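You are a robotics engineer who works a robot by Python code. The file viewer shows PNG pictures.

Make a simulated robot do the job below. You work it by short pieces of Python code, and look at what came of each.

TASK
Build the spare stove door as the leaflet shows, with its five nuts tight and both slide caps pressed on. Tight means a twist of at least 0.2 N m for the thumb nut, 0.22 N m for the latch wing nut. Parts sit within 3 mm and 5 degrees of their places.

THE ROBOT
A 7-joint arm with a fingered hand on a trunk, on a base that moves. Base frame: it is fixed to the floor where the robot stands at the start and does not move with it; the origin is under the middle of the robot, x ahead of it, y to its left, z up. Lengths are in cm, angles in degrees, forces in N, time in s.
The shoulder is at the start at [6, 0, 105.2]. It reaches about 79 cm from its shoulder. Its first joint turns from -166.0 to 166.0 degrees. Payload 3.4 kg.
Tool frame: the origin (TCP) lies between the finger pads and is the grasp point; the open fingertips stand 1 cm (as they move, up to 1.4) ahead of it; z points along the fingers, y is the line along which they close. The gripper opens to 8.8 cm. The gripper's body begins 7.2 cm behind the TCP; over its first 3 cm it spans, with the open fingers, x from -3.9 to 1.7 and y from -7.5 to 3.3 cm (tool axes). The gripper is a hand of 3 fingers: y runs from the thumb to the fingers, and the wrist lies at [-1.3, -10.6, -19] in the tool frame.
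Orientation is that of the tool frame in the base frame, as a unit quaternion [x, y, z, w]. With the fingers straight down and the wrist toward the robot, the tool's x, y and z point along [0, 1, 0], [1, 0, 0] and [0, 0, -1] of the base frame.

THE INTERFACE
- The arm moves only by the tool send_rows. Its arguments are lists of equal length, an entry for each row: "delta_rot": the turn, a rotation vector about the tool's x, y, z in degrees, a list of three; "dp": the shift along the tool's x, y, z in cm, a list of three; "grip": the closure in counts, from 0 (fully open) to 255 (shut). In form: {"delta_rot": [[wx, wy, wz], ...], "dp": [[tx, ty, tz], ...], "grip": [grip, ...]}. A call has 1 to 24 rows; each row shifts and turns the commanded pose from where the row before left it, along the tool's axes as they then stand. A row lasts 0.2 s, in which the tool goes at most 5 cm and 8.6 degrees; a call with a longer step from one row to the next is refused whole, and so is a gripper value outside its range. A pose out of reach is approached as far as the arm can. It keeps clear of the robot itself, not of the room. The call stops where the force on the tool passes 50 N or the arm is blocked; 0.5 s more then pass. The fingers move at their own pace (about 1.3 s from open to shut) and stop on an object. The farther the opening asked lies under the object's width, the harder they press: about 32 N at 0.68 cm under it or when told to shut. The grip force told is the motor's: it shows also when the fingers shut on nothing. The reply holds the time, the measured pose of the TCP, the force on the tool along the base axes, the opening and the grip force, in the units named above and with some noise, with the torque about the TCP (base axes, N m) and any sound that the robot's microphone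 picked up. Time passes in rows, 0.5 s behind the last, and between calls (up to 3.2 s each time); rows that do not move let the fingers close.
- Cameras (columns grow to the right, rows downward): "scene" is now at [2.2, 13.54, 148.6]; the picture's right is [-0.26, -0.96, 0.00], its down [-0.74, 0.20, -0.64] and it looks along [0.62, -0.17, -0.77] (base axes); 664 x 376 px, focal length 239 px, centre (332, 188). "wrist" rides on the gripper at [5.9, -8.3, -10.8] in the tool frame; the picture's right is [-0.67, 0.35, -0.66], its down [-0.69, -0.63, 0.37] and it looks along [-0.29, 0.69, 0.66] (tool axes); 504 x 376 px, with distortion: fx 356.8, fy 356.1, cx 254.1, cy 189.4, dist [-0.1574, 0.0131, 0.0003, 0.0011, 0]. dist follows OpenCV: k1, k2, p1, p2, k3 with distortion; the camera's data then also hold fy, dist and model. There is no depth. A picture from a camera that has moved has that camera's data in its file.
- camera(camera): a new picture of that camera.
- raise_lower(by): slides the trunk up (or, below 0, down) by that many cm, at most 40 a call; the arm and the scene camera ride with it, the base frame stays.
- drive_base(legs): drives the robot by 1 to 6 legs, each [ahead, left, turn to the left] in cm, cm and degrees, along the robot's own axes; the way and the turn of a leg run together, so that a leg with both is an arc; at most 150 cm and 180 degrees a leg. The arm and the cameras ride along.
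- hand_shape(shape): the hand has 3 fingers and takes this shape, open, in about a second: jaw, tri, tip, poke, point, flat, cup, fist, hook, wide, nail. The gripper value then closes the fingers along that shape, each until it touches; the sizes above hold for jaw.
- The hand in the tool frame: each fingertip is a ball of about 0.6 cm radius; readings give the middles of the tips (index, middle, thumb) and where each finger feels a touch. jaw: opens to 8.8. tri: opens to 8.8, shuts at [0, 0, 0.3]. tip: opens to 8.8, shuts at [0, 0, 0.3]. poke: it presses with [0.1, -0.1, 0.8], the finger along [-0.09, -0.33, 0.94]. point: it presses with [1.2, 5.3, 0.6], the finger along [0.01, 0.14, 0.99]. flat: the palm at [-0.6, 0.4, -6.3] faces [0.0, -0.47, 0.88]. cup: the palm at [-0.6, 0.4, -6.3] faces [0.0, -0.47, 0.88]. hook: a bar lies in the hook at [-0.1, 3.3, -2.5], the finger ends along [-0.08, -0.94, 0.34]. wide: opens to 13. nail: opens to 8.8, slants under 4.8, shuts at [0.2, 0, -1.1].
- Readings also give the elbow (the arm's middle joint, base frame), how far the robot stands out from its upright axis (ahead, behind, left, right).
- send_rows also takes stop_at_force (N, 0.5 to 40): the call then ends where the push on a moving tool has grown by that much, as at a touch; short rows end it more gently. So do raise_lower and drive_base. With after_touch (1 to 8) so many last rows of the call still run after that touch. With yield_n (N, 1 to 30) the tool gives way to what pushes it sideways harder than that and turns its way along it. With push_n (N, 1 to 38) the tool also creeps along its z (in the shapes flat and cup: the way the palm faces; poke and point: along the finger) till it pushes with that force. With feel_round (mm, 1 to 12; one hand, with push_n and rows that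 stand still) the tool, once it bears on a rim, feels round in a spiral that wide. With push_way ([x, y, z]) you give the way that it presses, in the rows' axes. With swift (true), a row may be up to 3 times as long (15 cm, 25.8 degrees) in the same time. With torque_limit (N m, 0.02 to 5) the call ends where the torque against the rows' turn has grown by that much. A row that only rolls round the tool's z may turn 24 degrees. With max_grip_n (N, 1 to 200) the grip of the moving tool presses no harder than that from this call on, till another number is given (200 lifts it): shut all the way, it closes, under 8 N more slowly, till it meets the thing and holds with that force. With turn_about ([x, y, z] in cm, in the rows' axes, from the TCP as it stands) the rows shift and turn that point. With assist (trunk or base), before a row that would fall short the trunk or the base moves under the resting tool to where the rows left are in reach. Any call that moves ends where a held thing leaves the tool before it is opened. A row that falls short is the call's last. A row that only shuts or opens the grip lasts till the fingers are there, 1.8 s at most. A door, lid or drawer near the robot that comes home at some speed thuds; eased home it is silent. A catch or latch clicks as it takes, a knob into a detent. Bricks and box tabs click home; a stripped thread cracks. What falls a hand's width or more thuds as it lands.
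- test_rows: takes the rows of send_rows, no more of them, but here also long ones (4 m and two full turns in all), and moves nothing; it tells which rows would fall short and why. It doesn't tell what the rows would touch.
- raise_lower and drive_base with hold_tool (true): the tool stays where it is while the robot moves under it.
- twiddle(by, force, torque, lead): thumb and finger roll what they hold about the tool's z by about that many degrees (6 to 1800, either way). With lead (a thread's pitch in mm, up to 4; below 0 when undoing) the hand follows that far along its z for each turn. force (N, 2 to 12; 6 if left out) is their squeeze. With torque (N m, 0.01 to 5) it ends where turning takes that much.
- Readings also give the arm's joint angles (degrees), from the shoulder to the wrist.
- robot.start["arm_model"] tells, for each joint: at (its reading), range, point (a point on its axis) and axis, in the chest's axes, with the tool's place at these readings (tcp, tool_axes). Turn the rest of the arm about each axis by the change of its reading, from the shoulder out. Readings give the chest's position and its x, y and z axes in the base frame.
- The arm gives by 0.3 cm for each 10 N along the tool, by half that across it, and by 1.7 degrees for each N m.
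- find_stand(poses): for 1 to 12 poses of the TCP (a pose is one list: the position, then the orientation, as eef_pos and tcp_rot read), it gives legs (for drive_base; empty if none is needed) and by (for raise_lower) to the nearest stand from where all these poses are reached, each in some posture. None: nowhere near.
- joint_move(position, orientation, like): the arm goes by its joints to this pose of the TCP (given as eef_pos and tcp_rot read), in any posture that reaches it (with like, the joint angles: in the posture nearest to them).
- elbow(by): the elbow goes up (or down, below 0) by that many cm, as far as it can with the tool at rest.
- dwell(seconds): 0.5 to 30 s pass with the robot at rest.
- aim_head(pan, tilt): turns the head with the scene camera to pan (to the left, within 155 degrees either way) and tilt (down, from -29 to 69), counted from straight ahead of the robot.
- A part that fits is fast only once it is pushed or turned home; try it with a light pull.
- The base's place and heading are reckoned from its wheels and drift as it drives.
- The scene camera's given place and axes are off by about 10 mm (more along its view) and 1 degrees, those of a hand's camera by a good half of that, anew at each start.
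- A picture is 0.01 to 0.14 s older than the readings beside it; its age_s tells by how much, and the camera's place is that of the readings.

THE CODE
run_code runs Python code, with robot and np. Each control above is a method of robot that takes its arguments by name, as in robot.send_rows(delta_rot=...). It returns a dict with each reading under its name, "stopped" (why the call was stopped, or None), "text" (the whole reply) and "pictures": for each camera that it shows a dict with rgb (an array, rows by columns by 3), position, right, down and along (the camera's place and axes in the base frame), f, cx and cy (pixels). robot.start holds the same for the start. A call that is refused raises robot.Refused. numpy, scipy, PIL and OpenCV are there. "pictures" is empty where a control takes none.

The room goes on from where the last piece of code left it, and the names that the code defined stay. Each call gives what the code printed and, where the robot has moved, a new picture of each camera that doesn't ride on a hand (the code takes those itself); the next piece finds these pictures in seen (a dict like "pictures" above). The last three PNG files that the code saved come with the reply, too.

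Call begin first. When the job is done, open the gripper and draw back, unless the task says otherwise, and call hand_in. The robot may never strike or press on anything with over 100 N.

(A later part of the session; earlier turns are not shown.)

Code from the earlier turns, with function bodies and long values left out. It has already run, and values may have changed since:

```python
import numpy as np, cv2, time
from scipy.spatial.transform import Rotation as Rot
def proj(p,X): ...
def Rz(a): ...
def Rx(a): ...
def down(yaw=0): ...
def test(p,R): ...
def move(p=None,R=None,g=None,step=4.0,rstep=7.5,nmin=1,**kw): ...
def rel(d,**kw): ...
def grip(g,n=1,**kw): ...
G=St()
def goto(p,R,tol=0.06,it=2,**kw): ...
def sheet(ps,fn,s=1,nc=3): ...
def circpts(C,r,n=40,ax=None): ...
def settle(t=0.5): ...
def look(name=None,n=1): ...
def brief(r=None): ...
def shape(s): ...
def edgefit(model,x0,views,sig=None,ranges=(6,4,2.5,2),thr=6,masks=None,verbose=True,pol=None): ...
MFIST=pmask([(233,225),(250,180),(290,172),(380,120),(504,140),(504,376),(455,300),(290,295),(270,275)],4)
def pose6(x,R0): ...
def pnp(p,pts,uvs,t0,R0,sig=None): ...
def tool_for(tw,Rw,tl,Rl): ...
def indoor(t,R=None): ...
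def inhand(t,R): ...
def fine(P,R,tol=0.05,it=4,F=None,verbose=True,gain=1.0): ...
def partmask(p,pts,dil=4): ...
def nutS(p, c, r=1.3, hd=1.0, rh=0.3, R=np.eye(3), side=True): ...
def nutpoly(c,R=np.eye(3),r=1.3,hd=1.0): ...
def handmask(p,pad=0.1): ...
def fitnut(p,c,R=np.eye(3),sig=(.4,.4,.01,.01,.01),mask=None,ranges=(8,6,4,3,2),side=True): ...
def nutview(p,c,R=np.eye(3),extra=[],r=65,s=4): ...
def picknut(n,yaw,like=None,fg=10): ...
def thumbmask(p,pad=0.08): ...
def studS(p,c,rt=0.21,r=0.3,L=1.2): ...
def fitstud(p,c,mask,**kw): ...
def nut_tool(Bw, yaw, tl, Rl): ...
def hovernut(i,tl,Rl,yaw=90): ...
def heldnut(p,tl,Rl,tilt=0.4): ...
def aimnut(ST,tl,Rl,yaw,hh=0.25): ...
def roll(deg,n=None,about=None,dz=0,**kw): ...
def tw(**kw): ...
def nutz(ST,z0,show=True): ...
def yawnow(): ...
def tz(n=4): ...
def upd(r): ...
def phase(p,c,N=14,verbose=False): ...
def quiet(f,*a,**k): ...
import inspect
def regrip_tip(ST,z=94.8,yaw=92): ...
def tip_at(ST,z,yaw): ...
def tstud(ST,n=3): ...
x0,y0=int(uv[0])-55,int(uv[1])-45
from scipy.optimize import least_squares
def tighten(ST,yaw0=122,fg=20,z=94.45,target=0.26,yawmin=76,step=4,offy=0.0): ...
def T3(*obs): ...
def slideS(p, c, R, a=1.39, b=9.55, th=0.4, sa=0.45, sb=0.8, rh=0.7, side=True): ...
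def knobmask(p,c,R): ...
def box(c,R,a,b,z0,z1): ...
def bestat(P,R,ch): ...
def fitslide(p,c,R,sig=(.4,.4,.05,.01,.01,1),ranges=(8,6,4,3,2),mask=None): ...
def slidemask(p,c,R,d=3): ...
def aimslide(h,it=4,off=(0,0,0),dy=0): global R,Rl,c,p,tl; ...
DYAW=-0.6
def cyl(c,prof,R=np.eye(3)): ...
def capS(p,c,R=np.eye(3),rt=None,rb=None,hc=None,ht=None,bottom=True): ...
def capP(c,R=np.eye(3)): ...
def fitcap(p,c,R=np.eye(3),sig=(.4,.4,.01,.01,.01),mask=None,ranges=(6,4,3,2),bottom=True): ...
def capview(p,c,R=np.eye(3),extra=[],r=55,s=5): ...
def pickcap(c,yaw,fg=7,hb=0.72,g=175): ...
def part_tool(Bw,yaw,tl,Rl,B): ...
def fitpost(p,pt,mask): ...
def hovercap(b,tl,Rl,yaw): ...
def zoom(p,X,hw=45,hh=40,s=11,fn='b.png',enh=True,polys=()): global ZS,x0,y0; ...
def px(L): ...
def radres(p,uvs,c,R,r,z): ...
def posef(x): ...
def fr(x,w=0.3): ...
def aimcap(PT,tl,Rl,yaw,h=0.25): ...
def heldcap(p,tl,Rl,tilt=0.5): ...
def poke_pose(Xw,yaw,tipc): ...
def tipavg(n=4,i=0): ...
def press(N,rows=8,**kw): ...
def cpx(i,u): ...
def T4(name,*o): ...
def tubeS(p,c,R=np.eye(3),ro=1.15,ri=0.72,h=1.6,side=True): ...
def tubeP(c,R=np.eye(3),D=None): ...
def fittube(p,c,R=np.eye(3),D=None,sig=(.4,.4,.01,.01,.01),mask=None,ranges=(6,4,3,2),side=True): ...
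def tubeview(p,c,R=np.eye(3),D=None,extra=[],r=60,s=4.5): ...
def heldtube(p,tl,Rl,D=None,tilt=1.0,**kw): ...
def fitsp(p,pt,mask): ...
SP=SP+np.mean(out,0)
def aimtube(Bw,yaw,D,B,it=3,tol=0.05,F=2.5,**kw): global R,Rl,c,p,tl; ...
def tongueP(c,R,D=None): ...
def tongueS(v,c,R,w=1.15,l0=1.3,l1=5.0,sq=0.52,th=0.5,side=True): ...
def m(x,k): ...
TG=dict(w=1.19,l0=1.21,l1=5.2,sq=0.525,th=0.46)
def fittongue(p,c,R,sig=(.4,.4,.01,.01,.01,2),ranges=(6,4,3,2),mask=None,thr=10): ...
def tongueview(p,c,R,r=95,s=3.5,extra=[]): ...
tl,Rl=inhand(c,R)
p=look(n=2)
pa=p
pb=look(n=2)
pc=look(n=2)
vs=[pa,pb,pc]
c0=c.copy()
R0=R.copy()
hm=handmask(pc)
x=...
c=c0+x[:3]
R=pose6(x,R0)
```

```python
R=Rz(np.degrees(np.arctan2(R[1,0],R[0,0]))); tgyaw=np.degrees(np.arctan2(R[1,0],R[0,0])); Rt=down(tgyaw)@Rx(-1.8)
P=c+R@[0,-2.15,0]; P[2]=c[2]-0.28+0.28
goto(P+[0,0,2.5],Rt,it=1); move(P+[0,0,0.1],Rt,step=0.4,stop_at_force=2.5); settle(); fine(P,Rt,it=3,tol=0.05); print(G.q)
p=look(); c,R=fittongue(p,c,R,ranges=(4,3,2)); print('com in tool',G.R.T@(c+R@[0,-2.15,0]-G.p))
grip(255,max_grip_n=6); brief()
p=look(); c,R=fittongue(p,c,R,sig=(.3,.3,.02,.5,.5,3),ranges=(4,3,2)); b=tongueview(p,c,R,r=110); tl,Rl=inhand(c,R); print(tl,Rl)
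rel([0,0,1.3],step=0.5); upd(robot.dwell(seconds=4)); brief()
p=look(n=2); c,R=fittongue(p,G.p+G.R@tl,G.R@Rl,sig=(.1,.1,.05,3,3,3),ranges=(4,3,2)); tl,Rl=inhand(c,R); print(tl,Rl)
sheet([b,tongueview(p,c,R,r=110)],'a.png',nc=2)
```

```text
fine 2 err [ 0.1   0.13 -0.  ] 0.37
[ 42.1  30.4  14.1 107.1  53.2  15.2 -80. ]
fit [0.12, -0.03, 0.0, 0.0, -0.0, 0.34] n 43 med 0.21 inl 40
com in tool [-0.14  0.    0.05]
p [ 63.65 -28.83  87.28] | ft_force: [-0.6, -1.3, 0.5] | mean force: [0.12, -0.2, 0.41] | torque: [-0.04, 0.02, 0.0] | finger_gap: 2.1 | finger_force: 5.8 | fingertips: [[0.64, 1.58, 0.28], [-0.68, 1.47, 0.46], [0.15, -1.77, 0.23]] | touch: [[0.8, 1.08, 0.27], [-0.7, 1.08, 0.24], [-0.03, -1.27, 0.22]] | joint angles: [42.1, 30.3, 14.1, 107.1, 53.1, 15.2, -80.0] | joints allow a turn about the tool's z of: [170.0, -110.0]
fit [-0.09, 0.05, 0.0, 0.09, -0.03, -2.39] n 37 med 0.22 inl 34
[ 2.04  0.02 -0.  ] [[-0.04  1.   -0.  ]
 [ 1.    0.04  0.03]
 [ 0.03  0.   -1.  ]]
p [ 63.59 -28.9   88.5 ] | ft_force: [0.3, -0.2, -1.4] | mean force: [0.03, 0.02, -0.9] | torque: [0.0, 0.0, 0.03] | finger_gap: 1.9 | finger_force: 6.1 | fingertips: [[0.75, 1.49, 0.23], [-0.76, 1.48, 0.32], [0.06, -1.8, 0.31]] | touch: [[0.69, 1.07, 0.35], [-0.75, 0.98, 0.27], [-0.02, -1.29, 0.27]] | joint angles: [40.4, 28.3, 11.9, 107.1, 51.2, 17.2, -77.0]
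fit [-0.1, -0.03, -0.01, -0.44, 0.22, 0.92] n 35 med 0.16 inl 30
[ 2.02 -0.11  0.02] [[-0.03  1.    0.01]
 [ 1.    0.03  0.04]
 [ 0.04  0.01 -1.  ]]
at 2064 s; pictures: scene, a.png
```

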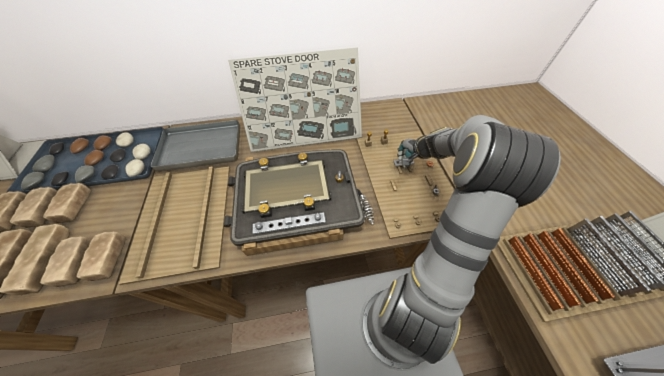

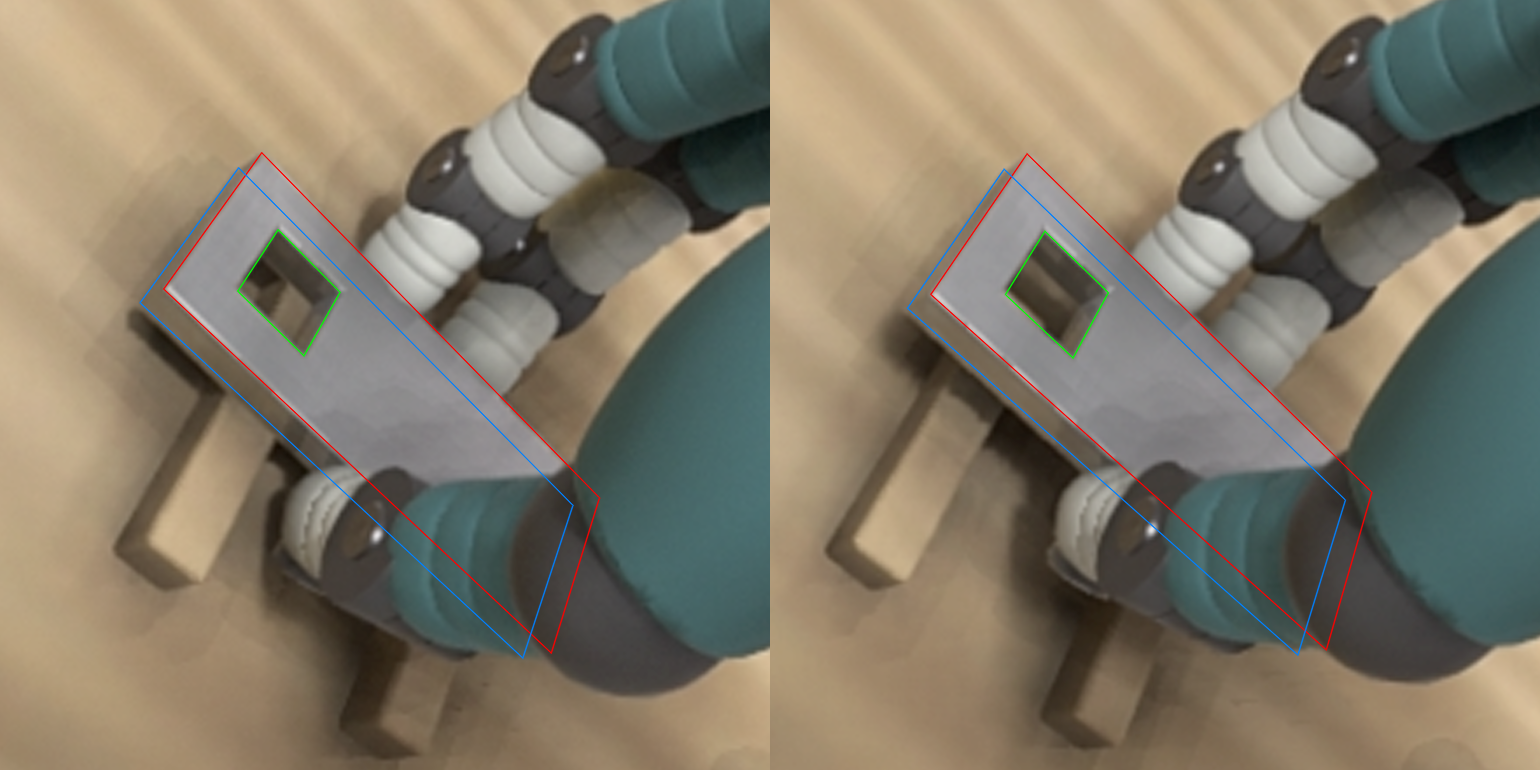

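```python
move(G.p+[0,0,11.5],G.R,step=1.5); print(G.q)
Pp=SP+[0,-2.05,-1.8]
for ch in ((11.9,-11,105.15),(11.9,-11,97),(4,-11,105.15),(4,-11,98),(2,-3,100),(4,2,100)):
    print(ch,bestat(Pp,down(0),ch),bestat(Pp+[0,0,5],down(0),ch))
```

```text
[ 30.7  15.3   0.5 101.1  34.2  33.4 -53.7]
(11.9, -11, 105.15) (16, array([ 15.,   1.,  19., 131., -14.,  11.,  16.]), array([ 22., -11., 131.])) (19, array([ -8.,  -5.,  -5., 128.,  -7.,  20.,  10.]), array([ 19., -11., 131.]))
(11.9, -11, 97) (23, array([ -5.,  -8.,  -2., 124.,  -6.,  27.,   8.]), array([ 18., -11., 131.])) (29, array([ -4., -11.,  -1., 118.,  -4.,  36.,   6.]), array([ 16., -11., 131.]))
(4, -11, 105.15) (35, array([  3.,  16.,   6., 112., -12.,  15.,  13.]), array([ 29., -11., 129.])) (38, array([  4.,  11.,   7., 109.,  -8.,  23.,   9.]), array([ 26., -11., 130.]))
(4, -11, 98) (40, array([  8.,  10.,  11., 107.,  -8.,  27.,   9.]), array([ 26., -11., 130.])) (46, array([ 12.,   7.,  15., 101.,  -6.,  36.,   7.]), array([ 24., -11., 131.]))
(2, -3, 100) (45, array([  7.,  16.,  -3., 102.,  14.,  26., -20.]), array([ 28., -12., 129.])) (50, array([  1.,  13., -10.,  97.,  14.,  35., -18.]), array([ 27., -11., 130.]))
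(4, 2, 100) (43, array([ 14.,  14.,  -3., 104.,  24.,  28., -35.]), array([ 27., -13., 130.])) (48, array([  7.,  11., -12.,  99.,  22.,  36., -31.]), array([ 26., -12., 130.]))
at 2066 s; pictures: scene
```

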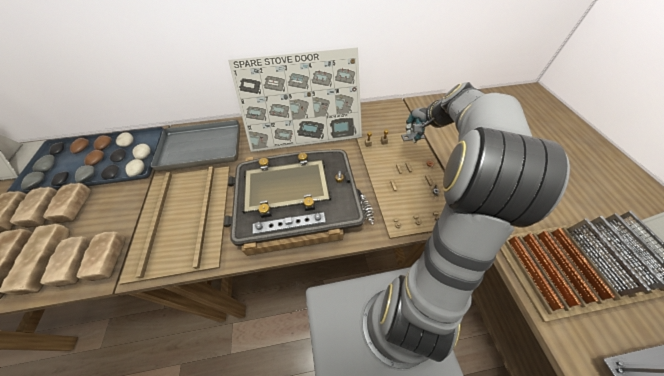

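```python
r=upd(robot.raise_lower(by=-6,hold_tool=True)); print(r['stopped'],G.p,G.q)
def heldtongue(p,tl,Rl,mask=None,sig=(.1,.1,.03,1.5,1.5,2)):
    c,R=fittongue(p,G.p+G.R@tl,G.R@Rl,sig=sig,ranges=(4,3,2),mask=mask); tl,Rl=inhand(c,R); print('in hand',tl,Rl[:,2],round(np.degrees(Rl[0,0]),1)); return c,R,tl,Rl
Pt,Rt=tool_for(SP+[0,0,4],Rz(DYAW),tl,Rl); print(Pt,test(Pt,Rt)[:40]); move(Pt+[0,0,0.5],Rt,step=1.5); print(G.q)
Pt,Rt=tool_for(SP+[0,-1.0,3.2],Rz(DYAW),tl,Rl); move(Pt,Rt,step=0.8); settle()
p=look(n=2); c,R,tl,Rl=heldtongue(p,tl,Rl)
sheet([tongueview(p,c-[0,0,0],R,r=130,s=4,extra=[circpts(SP,0.29)]+tubeP(np.r_[SP[:2],92.97]))],'a.png',nc=1)
```

```text
(chest moved) [ 0.   -0.03 -5.82]
None [ 63.43 -29.   100.15] [ 27.3  11.8  -3.5  94.4  28.8  42.4 -46. ]
[57.8  -7.74 99.34] every row is in reach
fingertips at the 
[ 13.9 -11.9  14.6 120.6   4.6  32.   -1.8]
fit [-0.03, 0.0, -0.0, 0.11, -0.23, -0.19] n 34 med 0.17 inl 33
in hand [ 2.02 -0.13  0.02] [ 0.    0.03 -1.  ] -1.7
at 2073 s; pictures: scene, a.png
```

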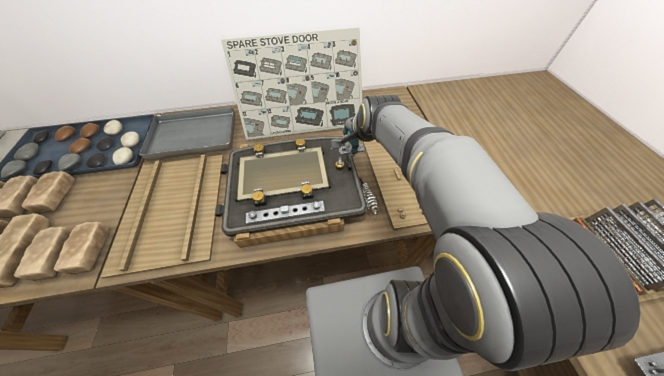

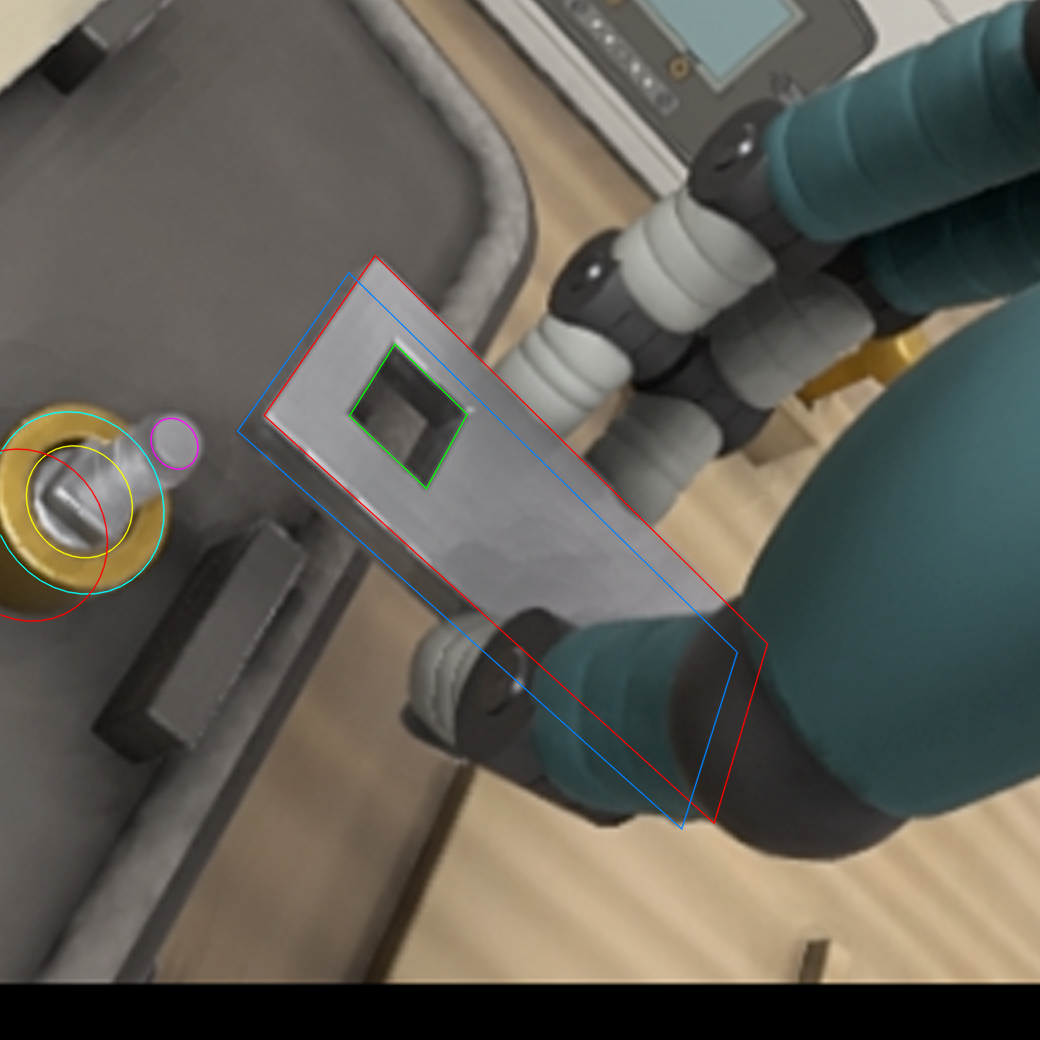

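```python
mk=handmask(p)|partmask(p,tongueP(c,R),2)
s=fitsp(p,SP,mk); cb,_=fittube(p,np.r_[SP[:2],92.97],sig=(.3,.3,.005,.01,.01),ranges=(4,3,2),mask=mk|partmask(p,cyl(SP,[(0.42,0),(0.66,-1.8),(0.66,-2.3)]),1)); print(s-SP,cb[:2]-SP[:2])
SPn=s.copy()
def aimtongue(z,it=3,tol=0.05,F=2.0,off=(0,0)):
    global tl,Rl,c,R,p
    W=np.r_[SPn[:2]+off,z]
    for k in range(it):
        Pt,Rt=tool_for(W,Rz(DYAW),tl,Rl); r=move(Pt,Rt,step=0.4,rstep=2,stop_at_force=F); settle(); p=look()
        mk=handmask(p)
        if z<SPn[2]-0.1: mk=mk|partmask(p,cyl(SPn,[(0.42,0),(0.42,z-SPn[2])]),2)
        c,R,tl,Rl=heldtongue(p,tl,Rl,mask=mk); e=c-W; print('err',e,indoor(c,R)[1])
        if (np.abs(e[:2]).max()<tol and abs(indoor(c,R)[1][2])<1.2) or r['stopped']: break
aimtongue(SP[2]+0.8,it=2,tol=0.08)
aimtongue(SP[2],it=1)
s=fitsp(p,SPn,handmask(p)); print('tip',s,'hole',c,s-c)
sheet([tongueview(p,c,R,r=90,s=5,extra=[circpts(s,0.29)])],'a.png',nc=1)
```

```text
fit [0.05, -0.01, 0.0] n 20 med 0.19 inl 20
fit [0.1, -0.0, 0.0, -0.0, -0.0] n 34 med 0.2 inl 34
[ 0.05 -0.01  0.  ] [ 0.1 -0. ]
fit [-0.02, 0.05, -0.01, 0.03, 0.16, 2.01] n 35 med 0.23 inl 35
in hand [ 2.07 -0.22  0.02] [ 0.    0.03 -1.  ] 0.3
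err [-0.22 -0.05  0.1 ] [0.42 0.02 1.88]
fit [0.06, -0.02, 0.0, -0.1, 0.01, -1.66] n 36 med 0.22 inl 35
in hand [ 2.05 -0.1   0.02] [ 0.01  0.03 -1.  ] -1.3
err [ 0.09 -0.01 -0.01] [-0.2  0.1 -1.3]
fit [0.0, 0.05, -0.0, -0.07, 0.49, -0.17] n 12 med 0.86 inl 7
in hand [ 2.1  -0.1   0.03] [ 0.01  0.04 -1.  ] -1.5
err [ 0.07 -0.07 -0.12] [-0.3   0.56 -0.5 ]
fit [-0.16, -0.12, 0.0] n 10 med 0.67 inl 6
tip [57.54 -5.86 95.33] hole [57.77 -5.8  95.21] [-0.24 -0.06  0.12]
at 2081 s; pictures: scene, a.png
```

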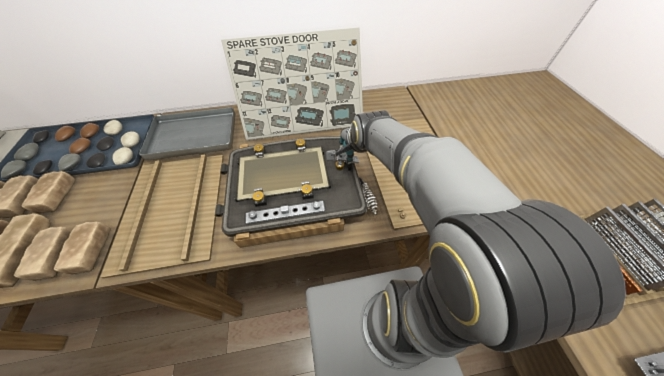

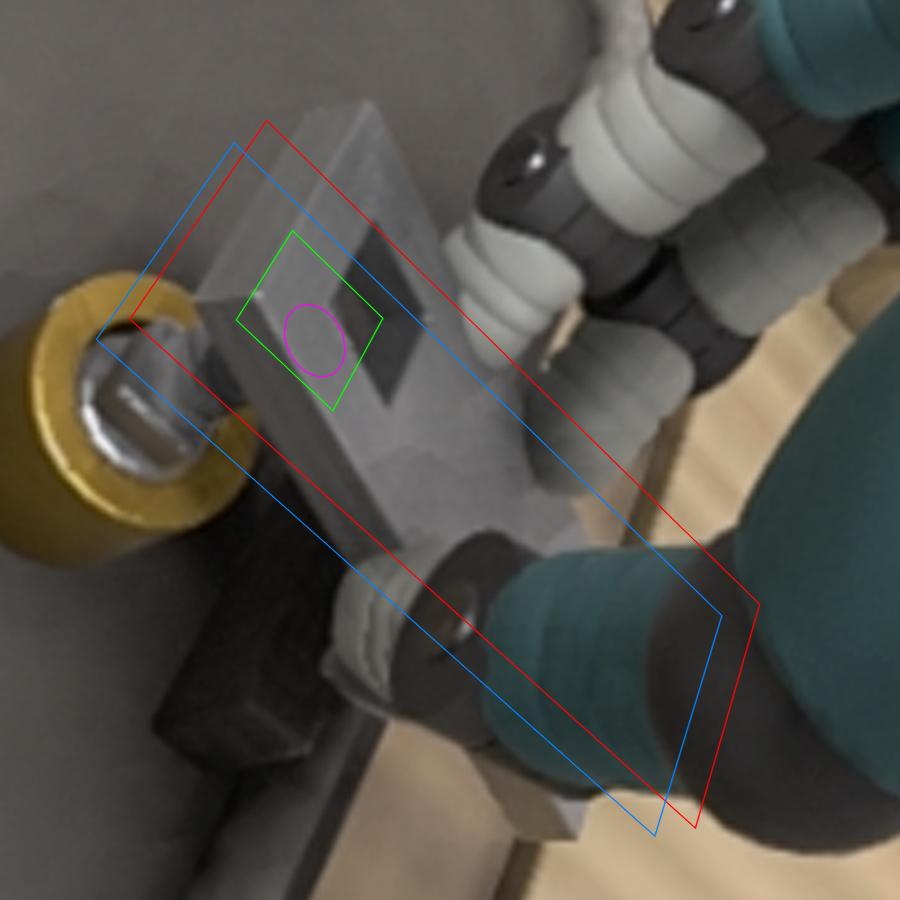

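```python
settle(); brief(); p=look(n=4); _=zoom(p,G.p+[0,1,0],hw=90,hh=100,s=5,fn='b.png'); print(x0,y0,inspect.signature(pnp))
```

```text
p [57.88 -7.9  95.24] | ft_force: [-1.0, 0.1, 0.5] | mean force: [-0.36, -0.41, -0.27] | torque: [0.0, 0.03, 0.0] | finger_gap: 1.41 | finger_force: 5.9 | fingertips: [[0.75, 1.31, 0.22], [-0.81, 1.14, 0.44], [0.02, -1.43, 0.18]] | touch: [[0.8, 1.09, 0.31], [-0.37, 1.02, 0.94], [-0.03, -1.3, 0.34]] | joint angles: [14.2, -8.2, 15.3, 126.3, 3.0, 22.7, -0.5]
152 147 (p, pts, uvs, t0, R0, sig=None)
at 2082 s; pictures: scene, b.png
```

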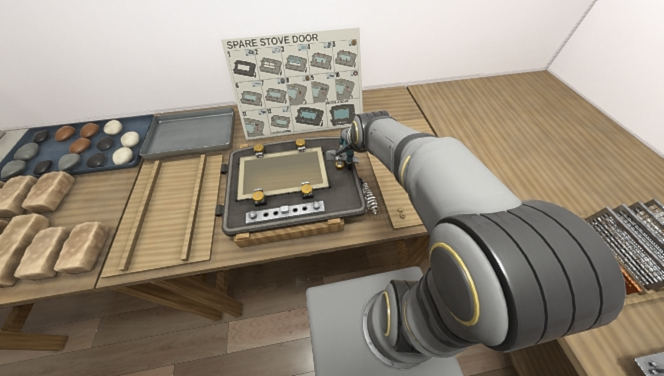

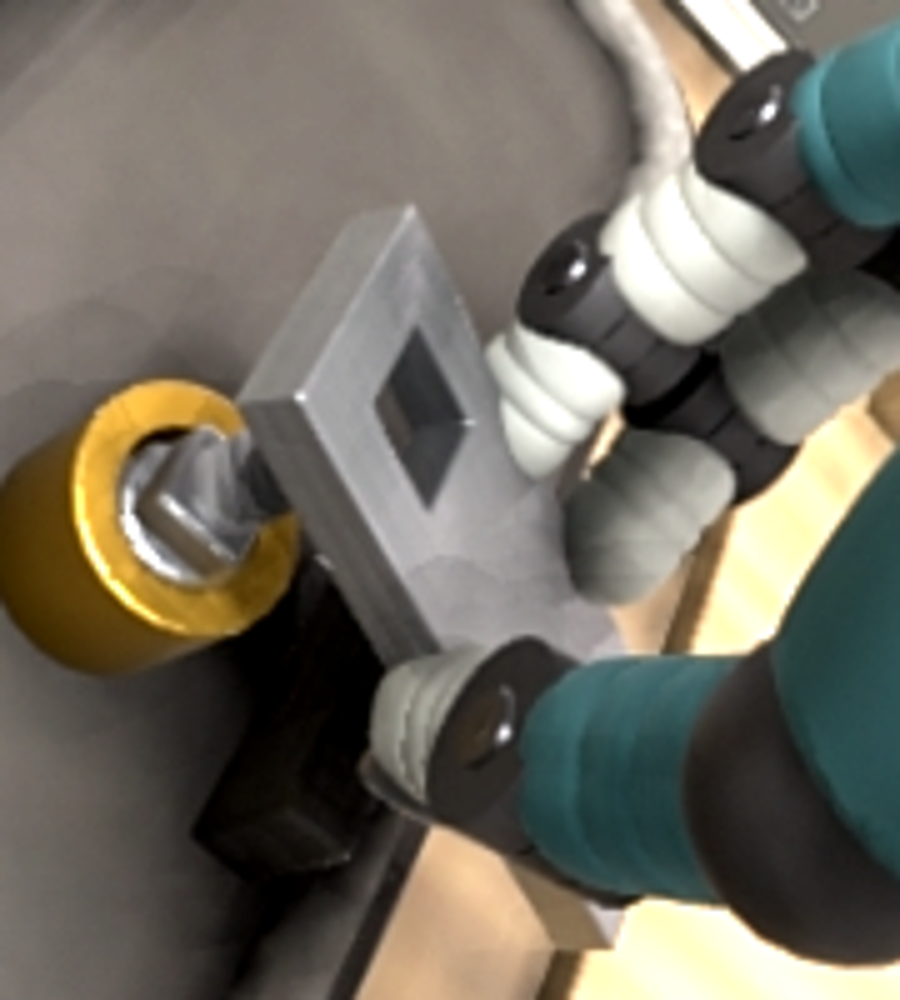

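```python
w,l0,l1,sq,th=[TG[k] for k in('w','l0','l1','sq','th')]
pts=np.array([[-w,l0,0],[w,l0,0],[-w,l0,-th],[w,l0,-th],[-sq,sq,0],[sq,sq,0],[sq,-sq,0],[-sq,-sq,0],[-w,-l1,0],[-w,-l1,-th]])
uvs=px([(302,398),(412,206),(238,402),(352,218),(376,402),(419,325),(469,422),(430,508),(612,947),(553,950)])
def fr(x):
    Rn=pose6(x,Rx(25)); cn=np.array([57.7,-6,96.0])+x[:3]
    return (proj(p,pts@Rn.T+cn)-uvs).ravel()
s=least_squares(fr,np.zeros(6)); R=pose6(s.x,Rx(25)); c=np.array([57.7,-6,96.0])+s.x[:3]; print(c,R,np.std(s.fun)); print(indoor(c,R)); print('underside hole',c+R@[0,0,-th],'free end low',c+R@[0,-l1,-th],'com',c+R@[0,-2.15,-th/2])
for f in G.r['fingertips']: print(R.T@(G.p+G.R@np.array(f)-c))
print('tip in tongue',R.T@(SPn-c))
_=zoom(p,G.p+[0,1,0],hw=90,hh=100,s=5,fn='a.png',polys=tongueP(c,R)+[circpts(SPn,0.29)])
```

```text
[57.97 -6.08 95.62] [[ 1.    0.05  0.08]
 [-0.02  0.93 -0.38]
 [-0.1   0.37  0.92]] 0.8631924880027682
(array([ -0.17, -16.3 ,  95.65]), array([22.05,  5.46, -1.35]))
underside hole [57.93 -5.9  95.2 ] free end low [ 57.67 -10.72  93.26] com [57.84 -7.98 94.61]
[ 1.29 -1.13 -0.02]
[ 1.18 -2.67  0.35]
[-1.42 -1.98 -0.01]
tip in tongue [-0.24  0.2  -0.42]
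at 2082 s; pictures: a.png
```

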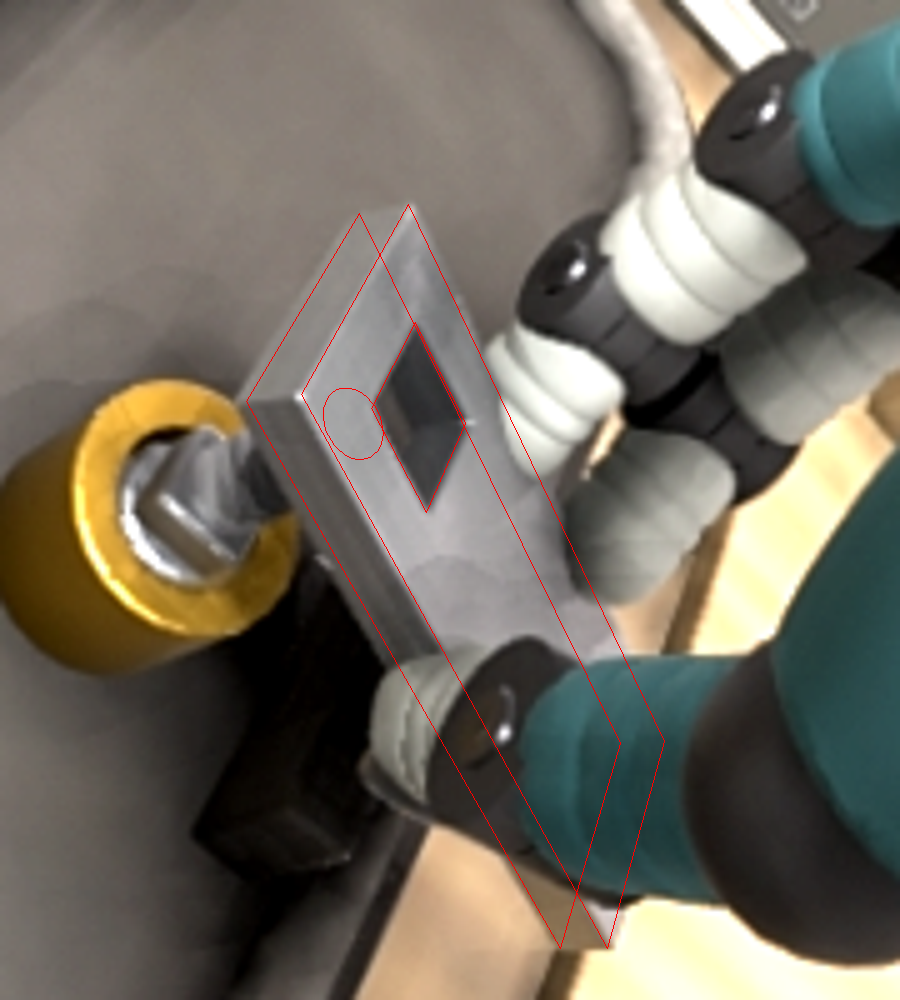

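```python
dv=(c-p['position']); dv/=np.linalg.norm(dv); c=c-0.12*dv; tl,Rl=inhand(c,R)
Pt,Rt=tool_for(SPn+[-0.03,0,0.62],Rz(DYAW),tl,Rl); print(Pt,test(Pt,Rt)[:40])
n=7; P0,R0=G.p.copy(),G.R.copy(); h0=P0+R0@tl; h1=Pt+Rt@tl; rv=Rot.from_matrix(R0.T@Rt).as_rotvec()
ab=tl
dps=[];Rk=R0
for k in range(n):
    dps.append((Rk.T@(h1-h0)/n).tolist()); Rk=Rk@Rot.from_rotvec(rv/n).as_matrix()
r=upd(robot.send_rows(delta_rot=[np.degrees(rv/n).tolist()]*n,dp=dps,grip=[255]*n,turn_about=[float(v) for v in ab])); brief()
p=look(n=2); c,R=fittongue(p,G.p+G.R@tl,G.R@Rl,sig=(.1,.1,.1,4,3,3),ranges=(6,4,3,2)); print(c-SPn,indoor(c,R)[1])
for f in G.r['fingertips']: print(R.T@(G.p+G.R@np.array(f)-c))
_=zoom(p,G.p+[0,1,0],hw=90,hh=100,s=5,fn='a.png',polys=tongueP(c,R)+[circpts(SPn,0.29)]+tubeP(np.r_[SPn[:2],92.97]))
```

```text
[57.71 -7.63 96.21] every row is in reach
fingertips at the 
p [57.78 -7.63 96.36] | ft_force: [-0.8, -0.8, -0.3] | torque: [-0.03, -0.01, -0.03] | finger_gap: 1.42 | finger_force: 5.8 | fingertips: [[0.75, 1.31, 0.22], [-0.66, 1.24, 0.29], [-0.01, -1.48, 0.25]] | touch: [[0.8, 1.1, 0.28], [-0.42, 0.95, 0.81], [-0.01, -1.33, 0.28]] | joint angles: [29.2, -11.9, 42.2, 128.6, -44.9, 26.2, 41.0] | joints allow a turn about the tool's z of: [140.0, 0.0]
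fit [-0.01, 0.07, -0.05, 0.62, -1.94, 0.52] n 33 med 0.24 inl 28
[0.01 0.14 0.74] [ 0.76 -2.01  0.74]
[ 1.4  -1.27 -0.08]
[ 1.37 -2.6   0.39]
[-1.36 -2.16 -0.04]
at 2084 s; pictures: scene, a.png
```

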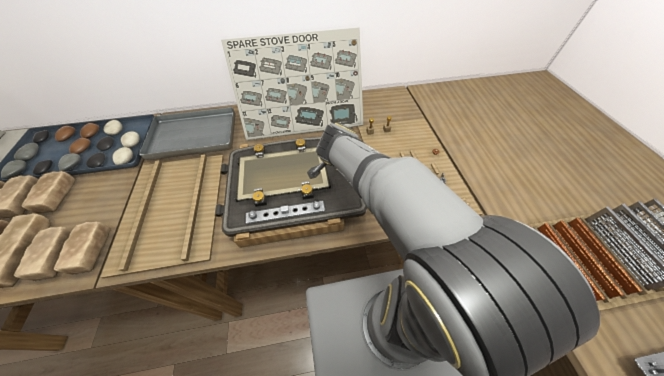

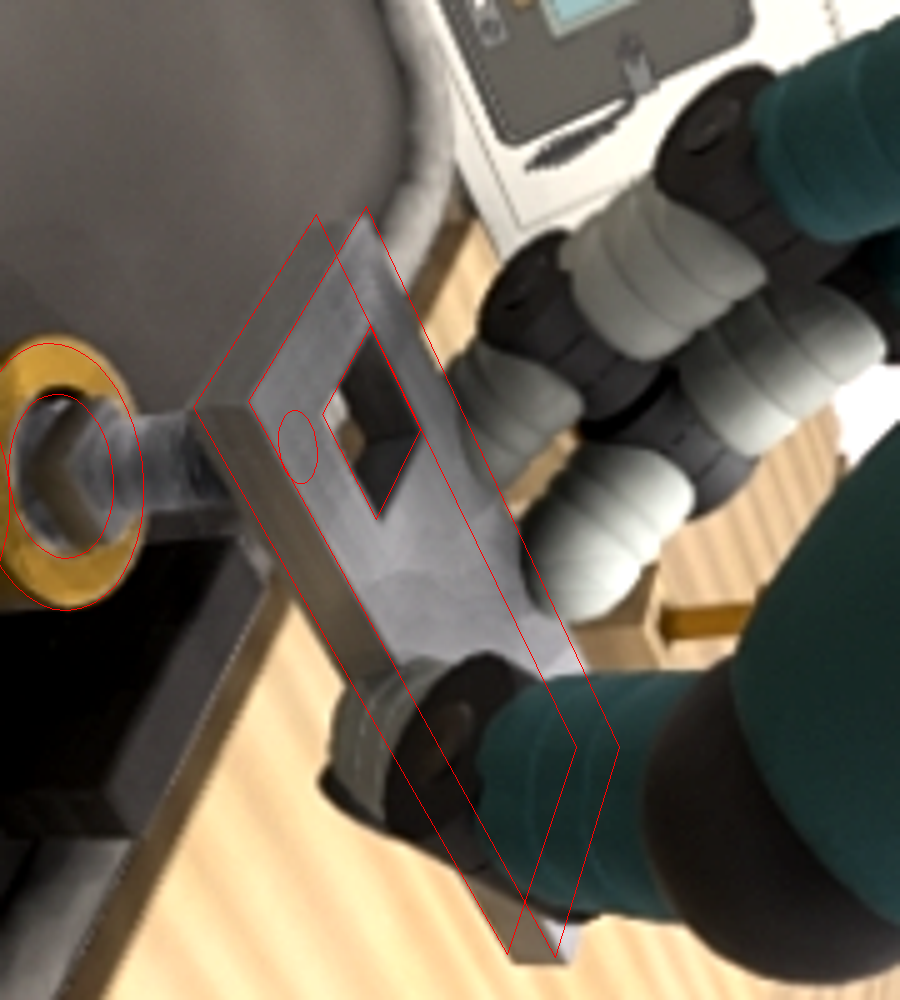

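```python
tl,Rl=inhand(c,R)
def bushloc(p,c,R):
    mk=handmask(p)|partmask(p,tongueP(c,R),2)
    cb,_=fittube(p,np.r_[SPn[:2],92.97],sig=(.3,.3,.005,.01,.01),ranges=(4,3,2),mask=mk|partmask(p,cyl(SPn,[(0.42,0),(0.66,-1.8),(0.66,-2.3)]),1)); print('bush',cb[:2]-SPn[:2]); return cb
cb=bushloc(p,c,R)
def steptongue(z,xy,show=None):
    global tl,Rl,c,R,p
    W=np.r_[xy,z]; d=W-(G.p+G.R@tl); r=rel(d,step=0.15,stop_at_force=1.5); settle(); p=look()
    mk=handmask(p)
    if z<SPn[2]-0.1: mk=mk|partmask(p,cyl(SPn,[(0.42,0),(0.42,z-SPn[2])]),2)
    c,R=fittongue(p,G.p+G.R@tl,G.R@Rl,sig=(.1,.1,.05,4,2,3),ranges=(5,4,3,2),mask=mk); tl,Rl=inhand(c,R); print('hole',c-W,indoor(c,R)[1],G.r['mean force'],G.r['finger_gap'])
    return zoom(p,G.p+[0,1.5,-0.3],hw=75,hh=75,s=4,fn=None,polys=tongueP(c,R)[:2]+[circpts(np.r_[xy,SPn[2]],0.29)])
xy=(cb[:2]+SPn[:2])/2+[-0.03,0]; print(xy)
ims=[steptongue(SPn[2]+0.6,xy),steptongue(SPn[2]+0.55,xy)]
ims.append(steptongue(SPn[2]+0.25,xy))
sheet(ims,'a.png',nc=3)
```

```text
fit [0.08, -0.01, 0.0, -0.0, -0.0] n 33 med 0.28 inl 33
bush [ 0.08 -0.01]
[57.71 -5.74]
fit [0.02, 0.04, -0.0, -0.01, 0.48, -0.24] n 33 med 0.24 inl 27
hole [ 0.03  0.03 -0.13] [ 0.75 -1.51  0.37] [0.14, 0.2, -0.93] 1.42
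fit [0.02, -0.0, 0.02, -0.6, -0.32, 0.38] n 32 med 0.23 inl 28
hole [ 0.01 -0.03  0.09] [ 0.17 -1.8   0.71] [-0.29, -0.17, -0.82] 1.42
fit [-0.0, -0.1, 0.02, 0.45, 0.69, 1.36] n 31 med 0.18 inl 27
hole [-0.14 -0.12  0.08] [ 0.69 -1.17  2.11] [-0.31, 0.3, -0.4] 1.51
at 2090 s; pictures: scene, a.png
```

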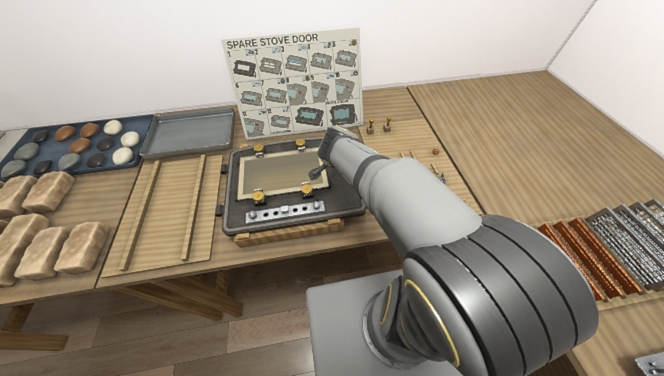

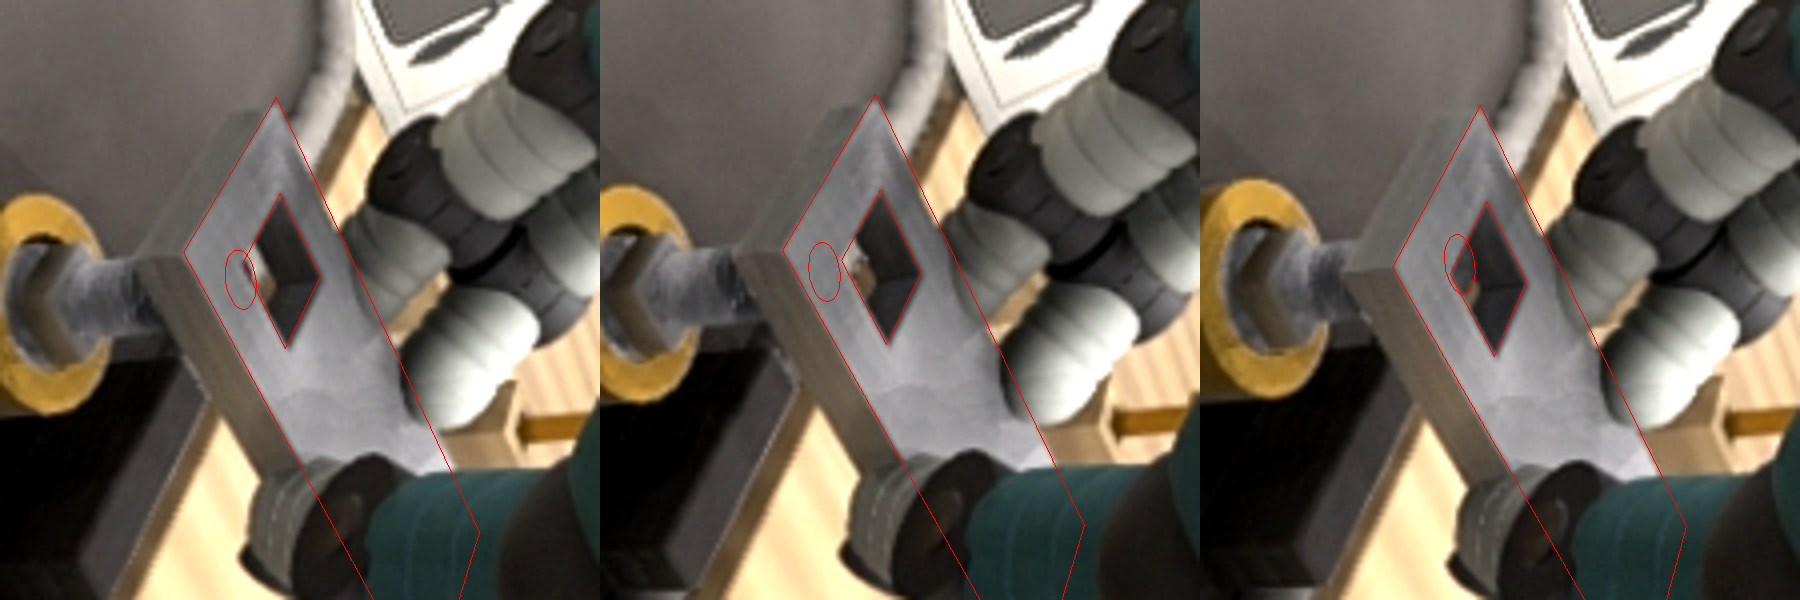

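```python
ims=[]
for dz in (0.1,-0.15,-0.5):
    ims.append(steptongue(SPn[2]+dz,xy))
    if abs(indoor(c,R)[1][0])>4: break
sheet(ims,'a.png',nc=3)
```

```text
fit [-0.0, -0.01, 0.02, -0.14, 0.38, -0.22] n 32 med 0.12 inl 28
hole [-0.01 -0.01 -0.19] [ 0.56 -0.76  1.91] [-0.18, -0.02, -0.97] 1.52
fit [0.02, 0.03, 0.01, -0.22, -0.25, -1.0] n 27 med 0.16 inl 23
hole [0.04 0.05 0.01] [ 0.33 -1.01  0.89] [-0.29, -0.04, -0.41] 1.55
fit [-0.01, 0.01, 0.0, -0.07, -0.11, 0.21] n 29 med 0.13 inl 24
hole [0.02 0.03 0.05] [ 0.18 -1.14  1.12] [0.26, -0.14, -0.68] 1.55
at 2096 s; pictures: scene, a.png
```

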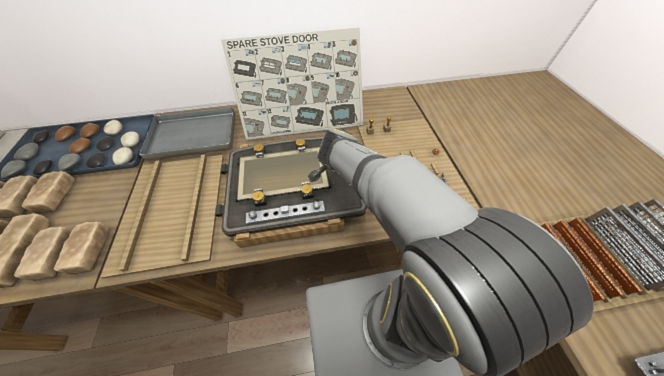

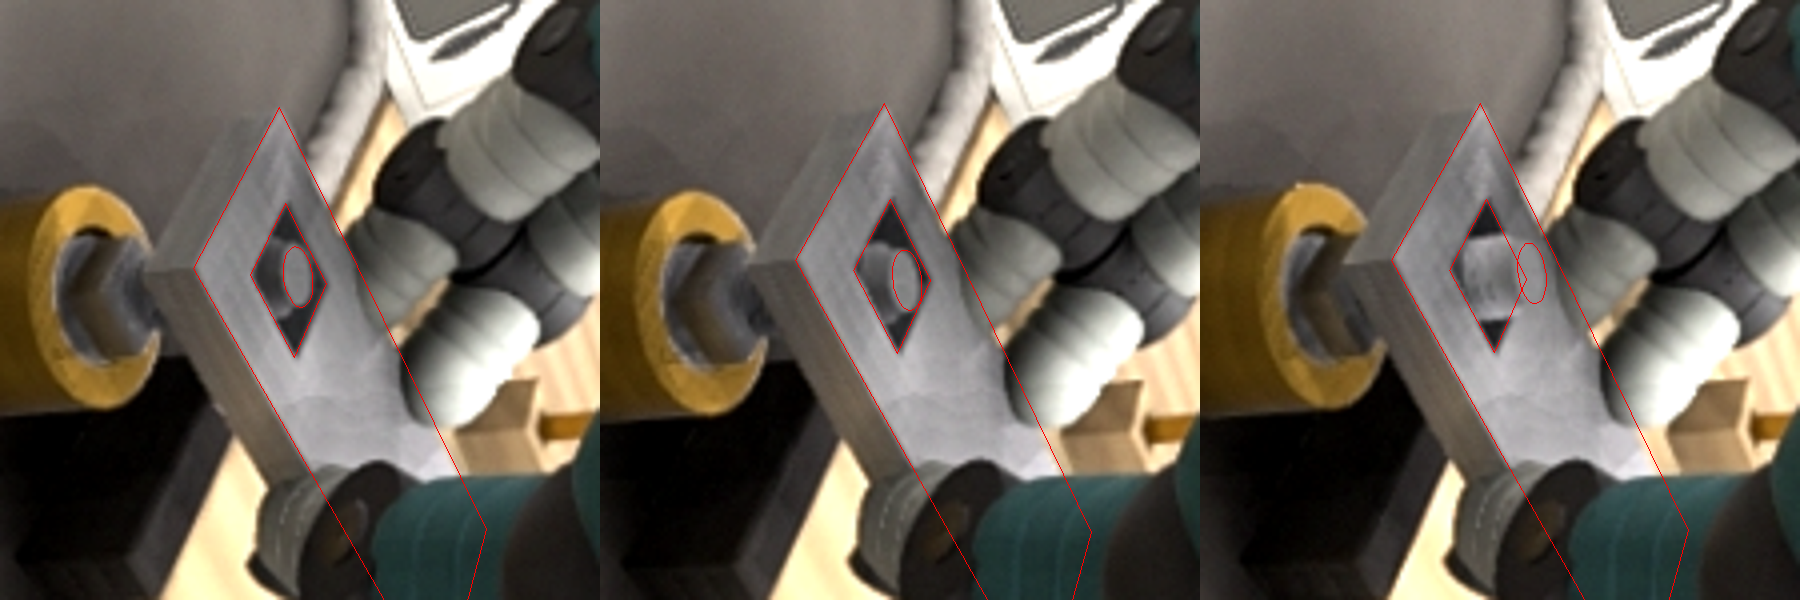

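```python
ims=[]
for z in (94.45,94.15,94.1,93.85,93.6):
    ims.append(steptongue(z,xy))
    if abs(indoor(c,R)[1][0])>4: break
sheet(ims[-3:],'a.png',nc=3); brief()
```

```text
fit [-0.01, -0.01, 0.02, -0.07, -0.58, 0.04] n 25 med 0.08 inl 22
hole [ 0.01 -0.02 -0.01] [ 0.14 -1.71  1.1 ] [0.22, 0.0, -0.21] 1.55
fit [0.0, 0.02, 0.0, -0.09, 0.17, -0.15] n 27 med 0.1 inl 23
hole [-0.04  0.1   0.05] [ 0.15 -1.49  0.95] [-0.21, 0.29, -0.88] 1.55
fit [-0.03, 0.0, -0.0, 0.1, -0.14, 0.31] n 24 med 0.1 inl 20
hole [-0.01 -0.02  0.08] [ 0.1  -1.7   1.28] [-0.12, 0.3, -0.96] 1.55
STOPPED: stopped in row 3: the force on the tool changed by as much as was asked; the commanded pose now lies on the row's line, as far along as the tool got
fit [-0.01, 0.04, -0.0, 2.66, 1.81, -0.5] n 24 med 0.33 inl 17
hole [ 0.02 -0.02  0.3 ] [2.82 0.1  0.71] [-0.49, 0.26, -0.31] 1.46
STOPPED: stopped in row 2: the force on the tool changed by as much as was asked; the commanded pose now lies on the row's line, as far along as the tool got
fit [-0.01, 0.05, -0.12, 1.43, 1.24, -0.49] n 23 med 0.39 inl 15
hole [-0.05  0.01  0.45] [4.22 1.39 0.22] [-0.5, 0.23, 0.01] 1.42
p [57.74 -7.73 94.25] | ft_force: [0.2, 1.0, -1.2] | mean force: [-0.5, 0.23, 0.01] | torque: [-0.01, 0.03, 0.03] | finger_gap: 1.42 | finger_force: 6.1 | fingertips: [[0.75, 1.31, 0.22], [-0.85, 1.14, 0.28], [0.01, -1.37, 0.27]] | touch: [[0.71, 1.21, 0.27], [-0.34, 1.01, 0.93], [0.14, -1.34, 0.33]] | joint angles: [32.7, -9.6, 46.3, 130.7, -53.7, 24.4, 50.3]
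at 2106 s; pictures: scene, a.png
```

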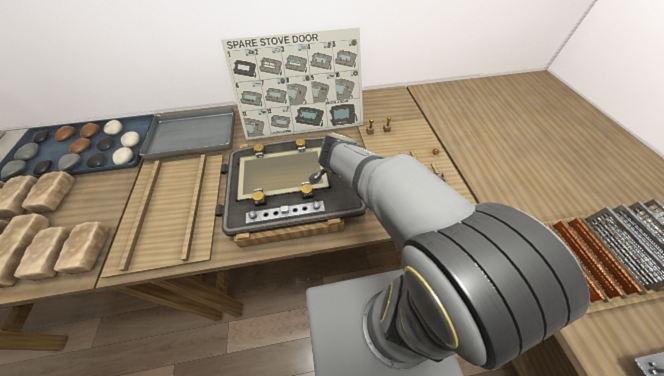

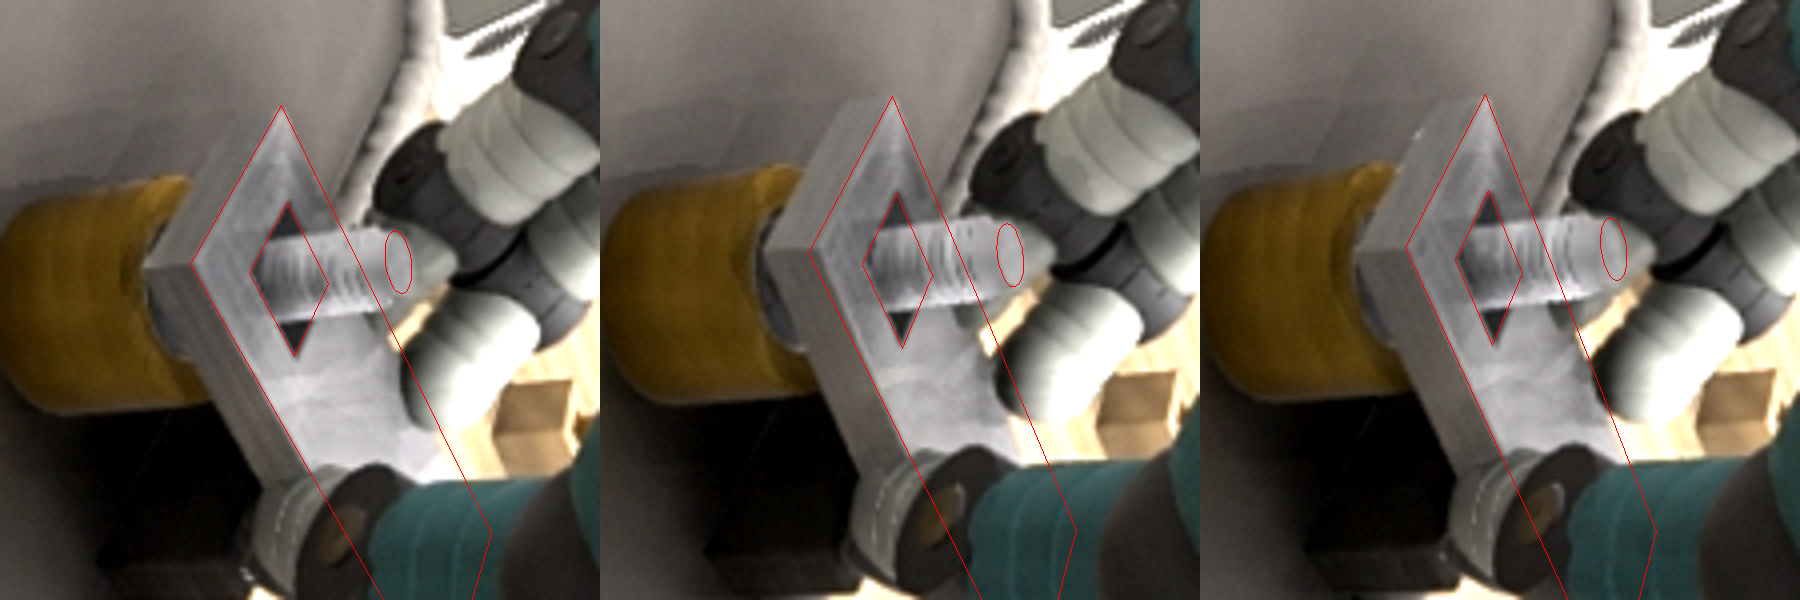

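```python
def wiggle(r,n=12,turns=1,dz=0):
    pts=[np.zeros(3)]+[np.array([r*np.cos(a),r*np.sin(a),dz*k/(n*turns)]) for k,a in enumerate(np.arange(n*turns+1)*2*np.pi/n)]+[np.array([0,0,dz])]
    d=[(G.R.T@(b-a)).tolist() for a,b in zip(pts[:-1],pts[1:])]
    return upd(robot.send_rows(delta_rot=[[0,0,0]]*len(d),dp=d,grip=[G.g]*len(d)))
def chk():
    global tl,Rl,c,R,p
    settle(); p=look(); mk=handmask(p)|partmask(p,cyl(SPn,[(0.42,0),(0.42,-1.5)]),2)
    c,R=fittongue(p,G.p+G.R@tl,G.R@Rl,sig=(.1,.1,.1,6,3,3),ranges=(6,4,3,2),mask=mk); tl,Rl=inhand(c,R); print('hole',c-np.r_[xy,0],indoor(c,R)[1],G.r['mean force'],G.r['finger_gap'])
    return zoom(p,G.p+[0,1.5,-0.3],hw=75,hh=75,s=4,fn=None,polys=tongueP(c,R)[:2])
ims=[]
wiggle(0.1,n=10,dz=-0.05); ims.append(chk())
sheet(ims,'a.png',nc=1)
```

```text
fit [-0.03, 0.01, 0.01, 3.32, 1.45, 2.96] n 28 med 0.41 inl 21
hole [-0.13  0.04 94.16] [7.51 2.97 3.25] [-0.29, -0.21, 0.1] 1.39
at 2110 s; pictures: scene, a.png
```

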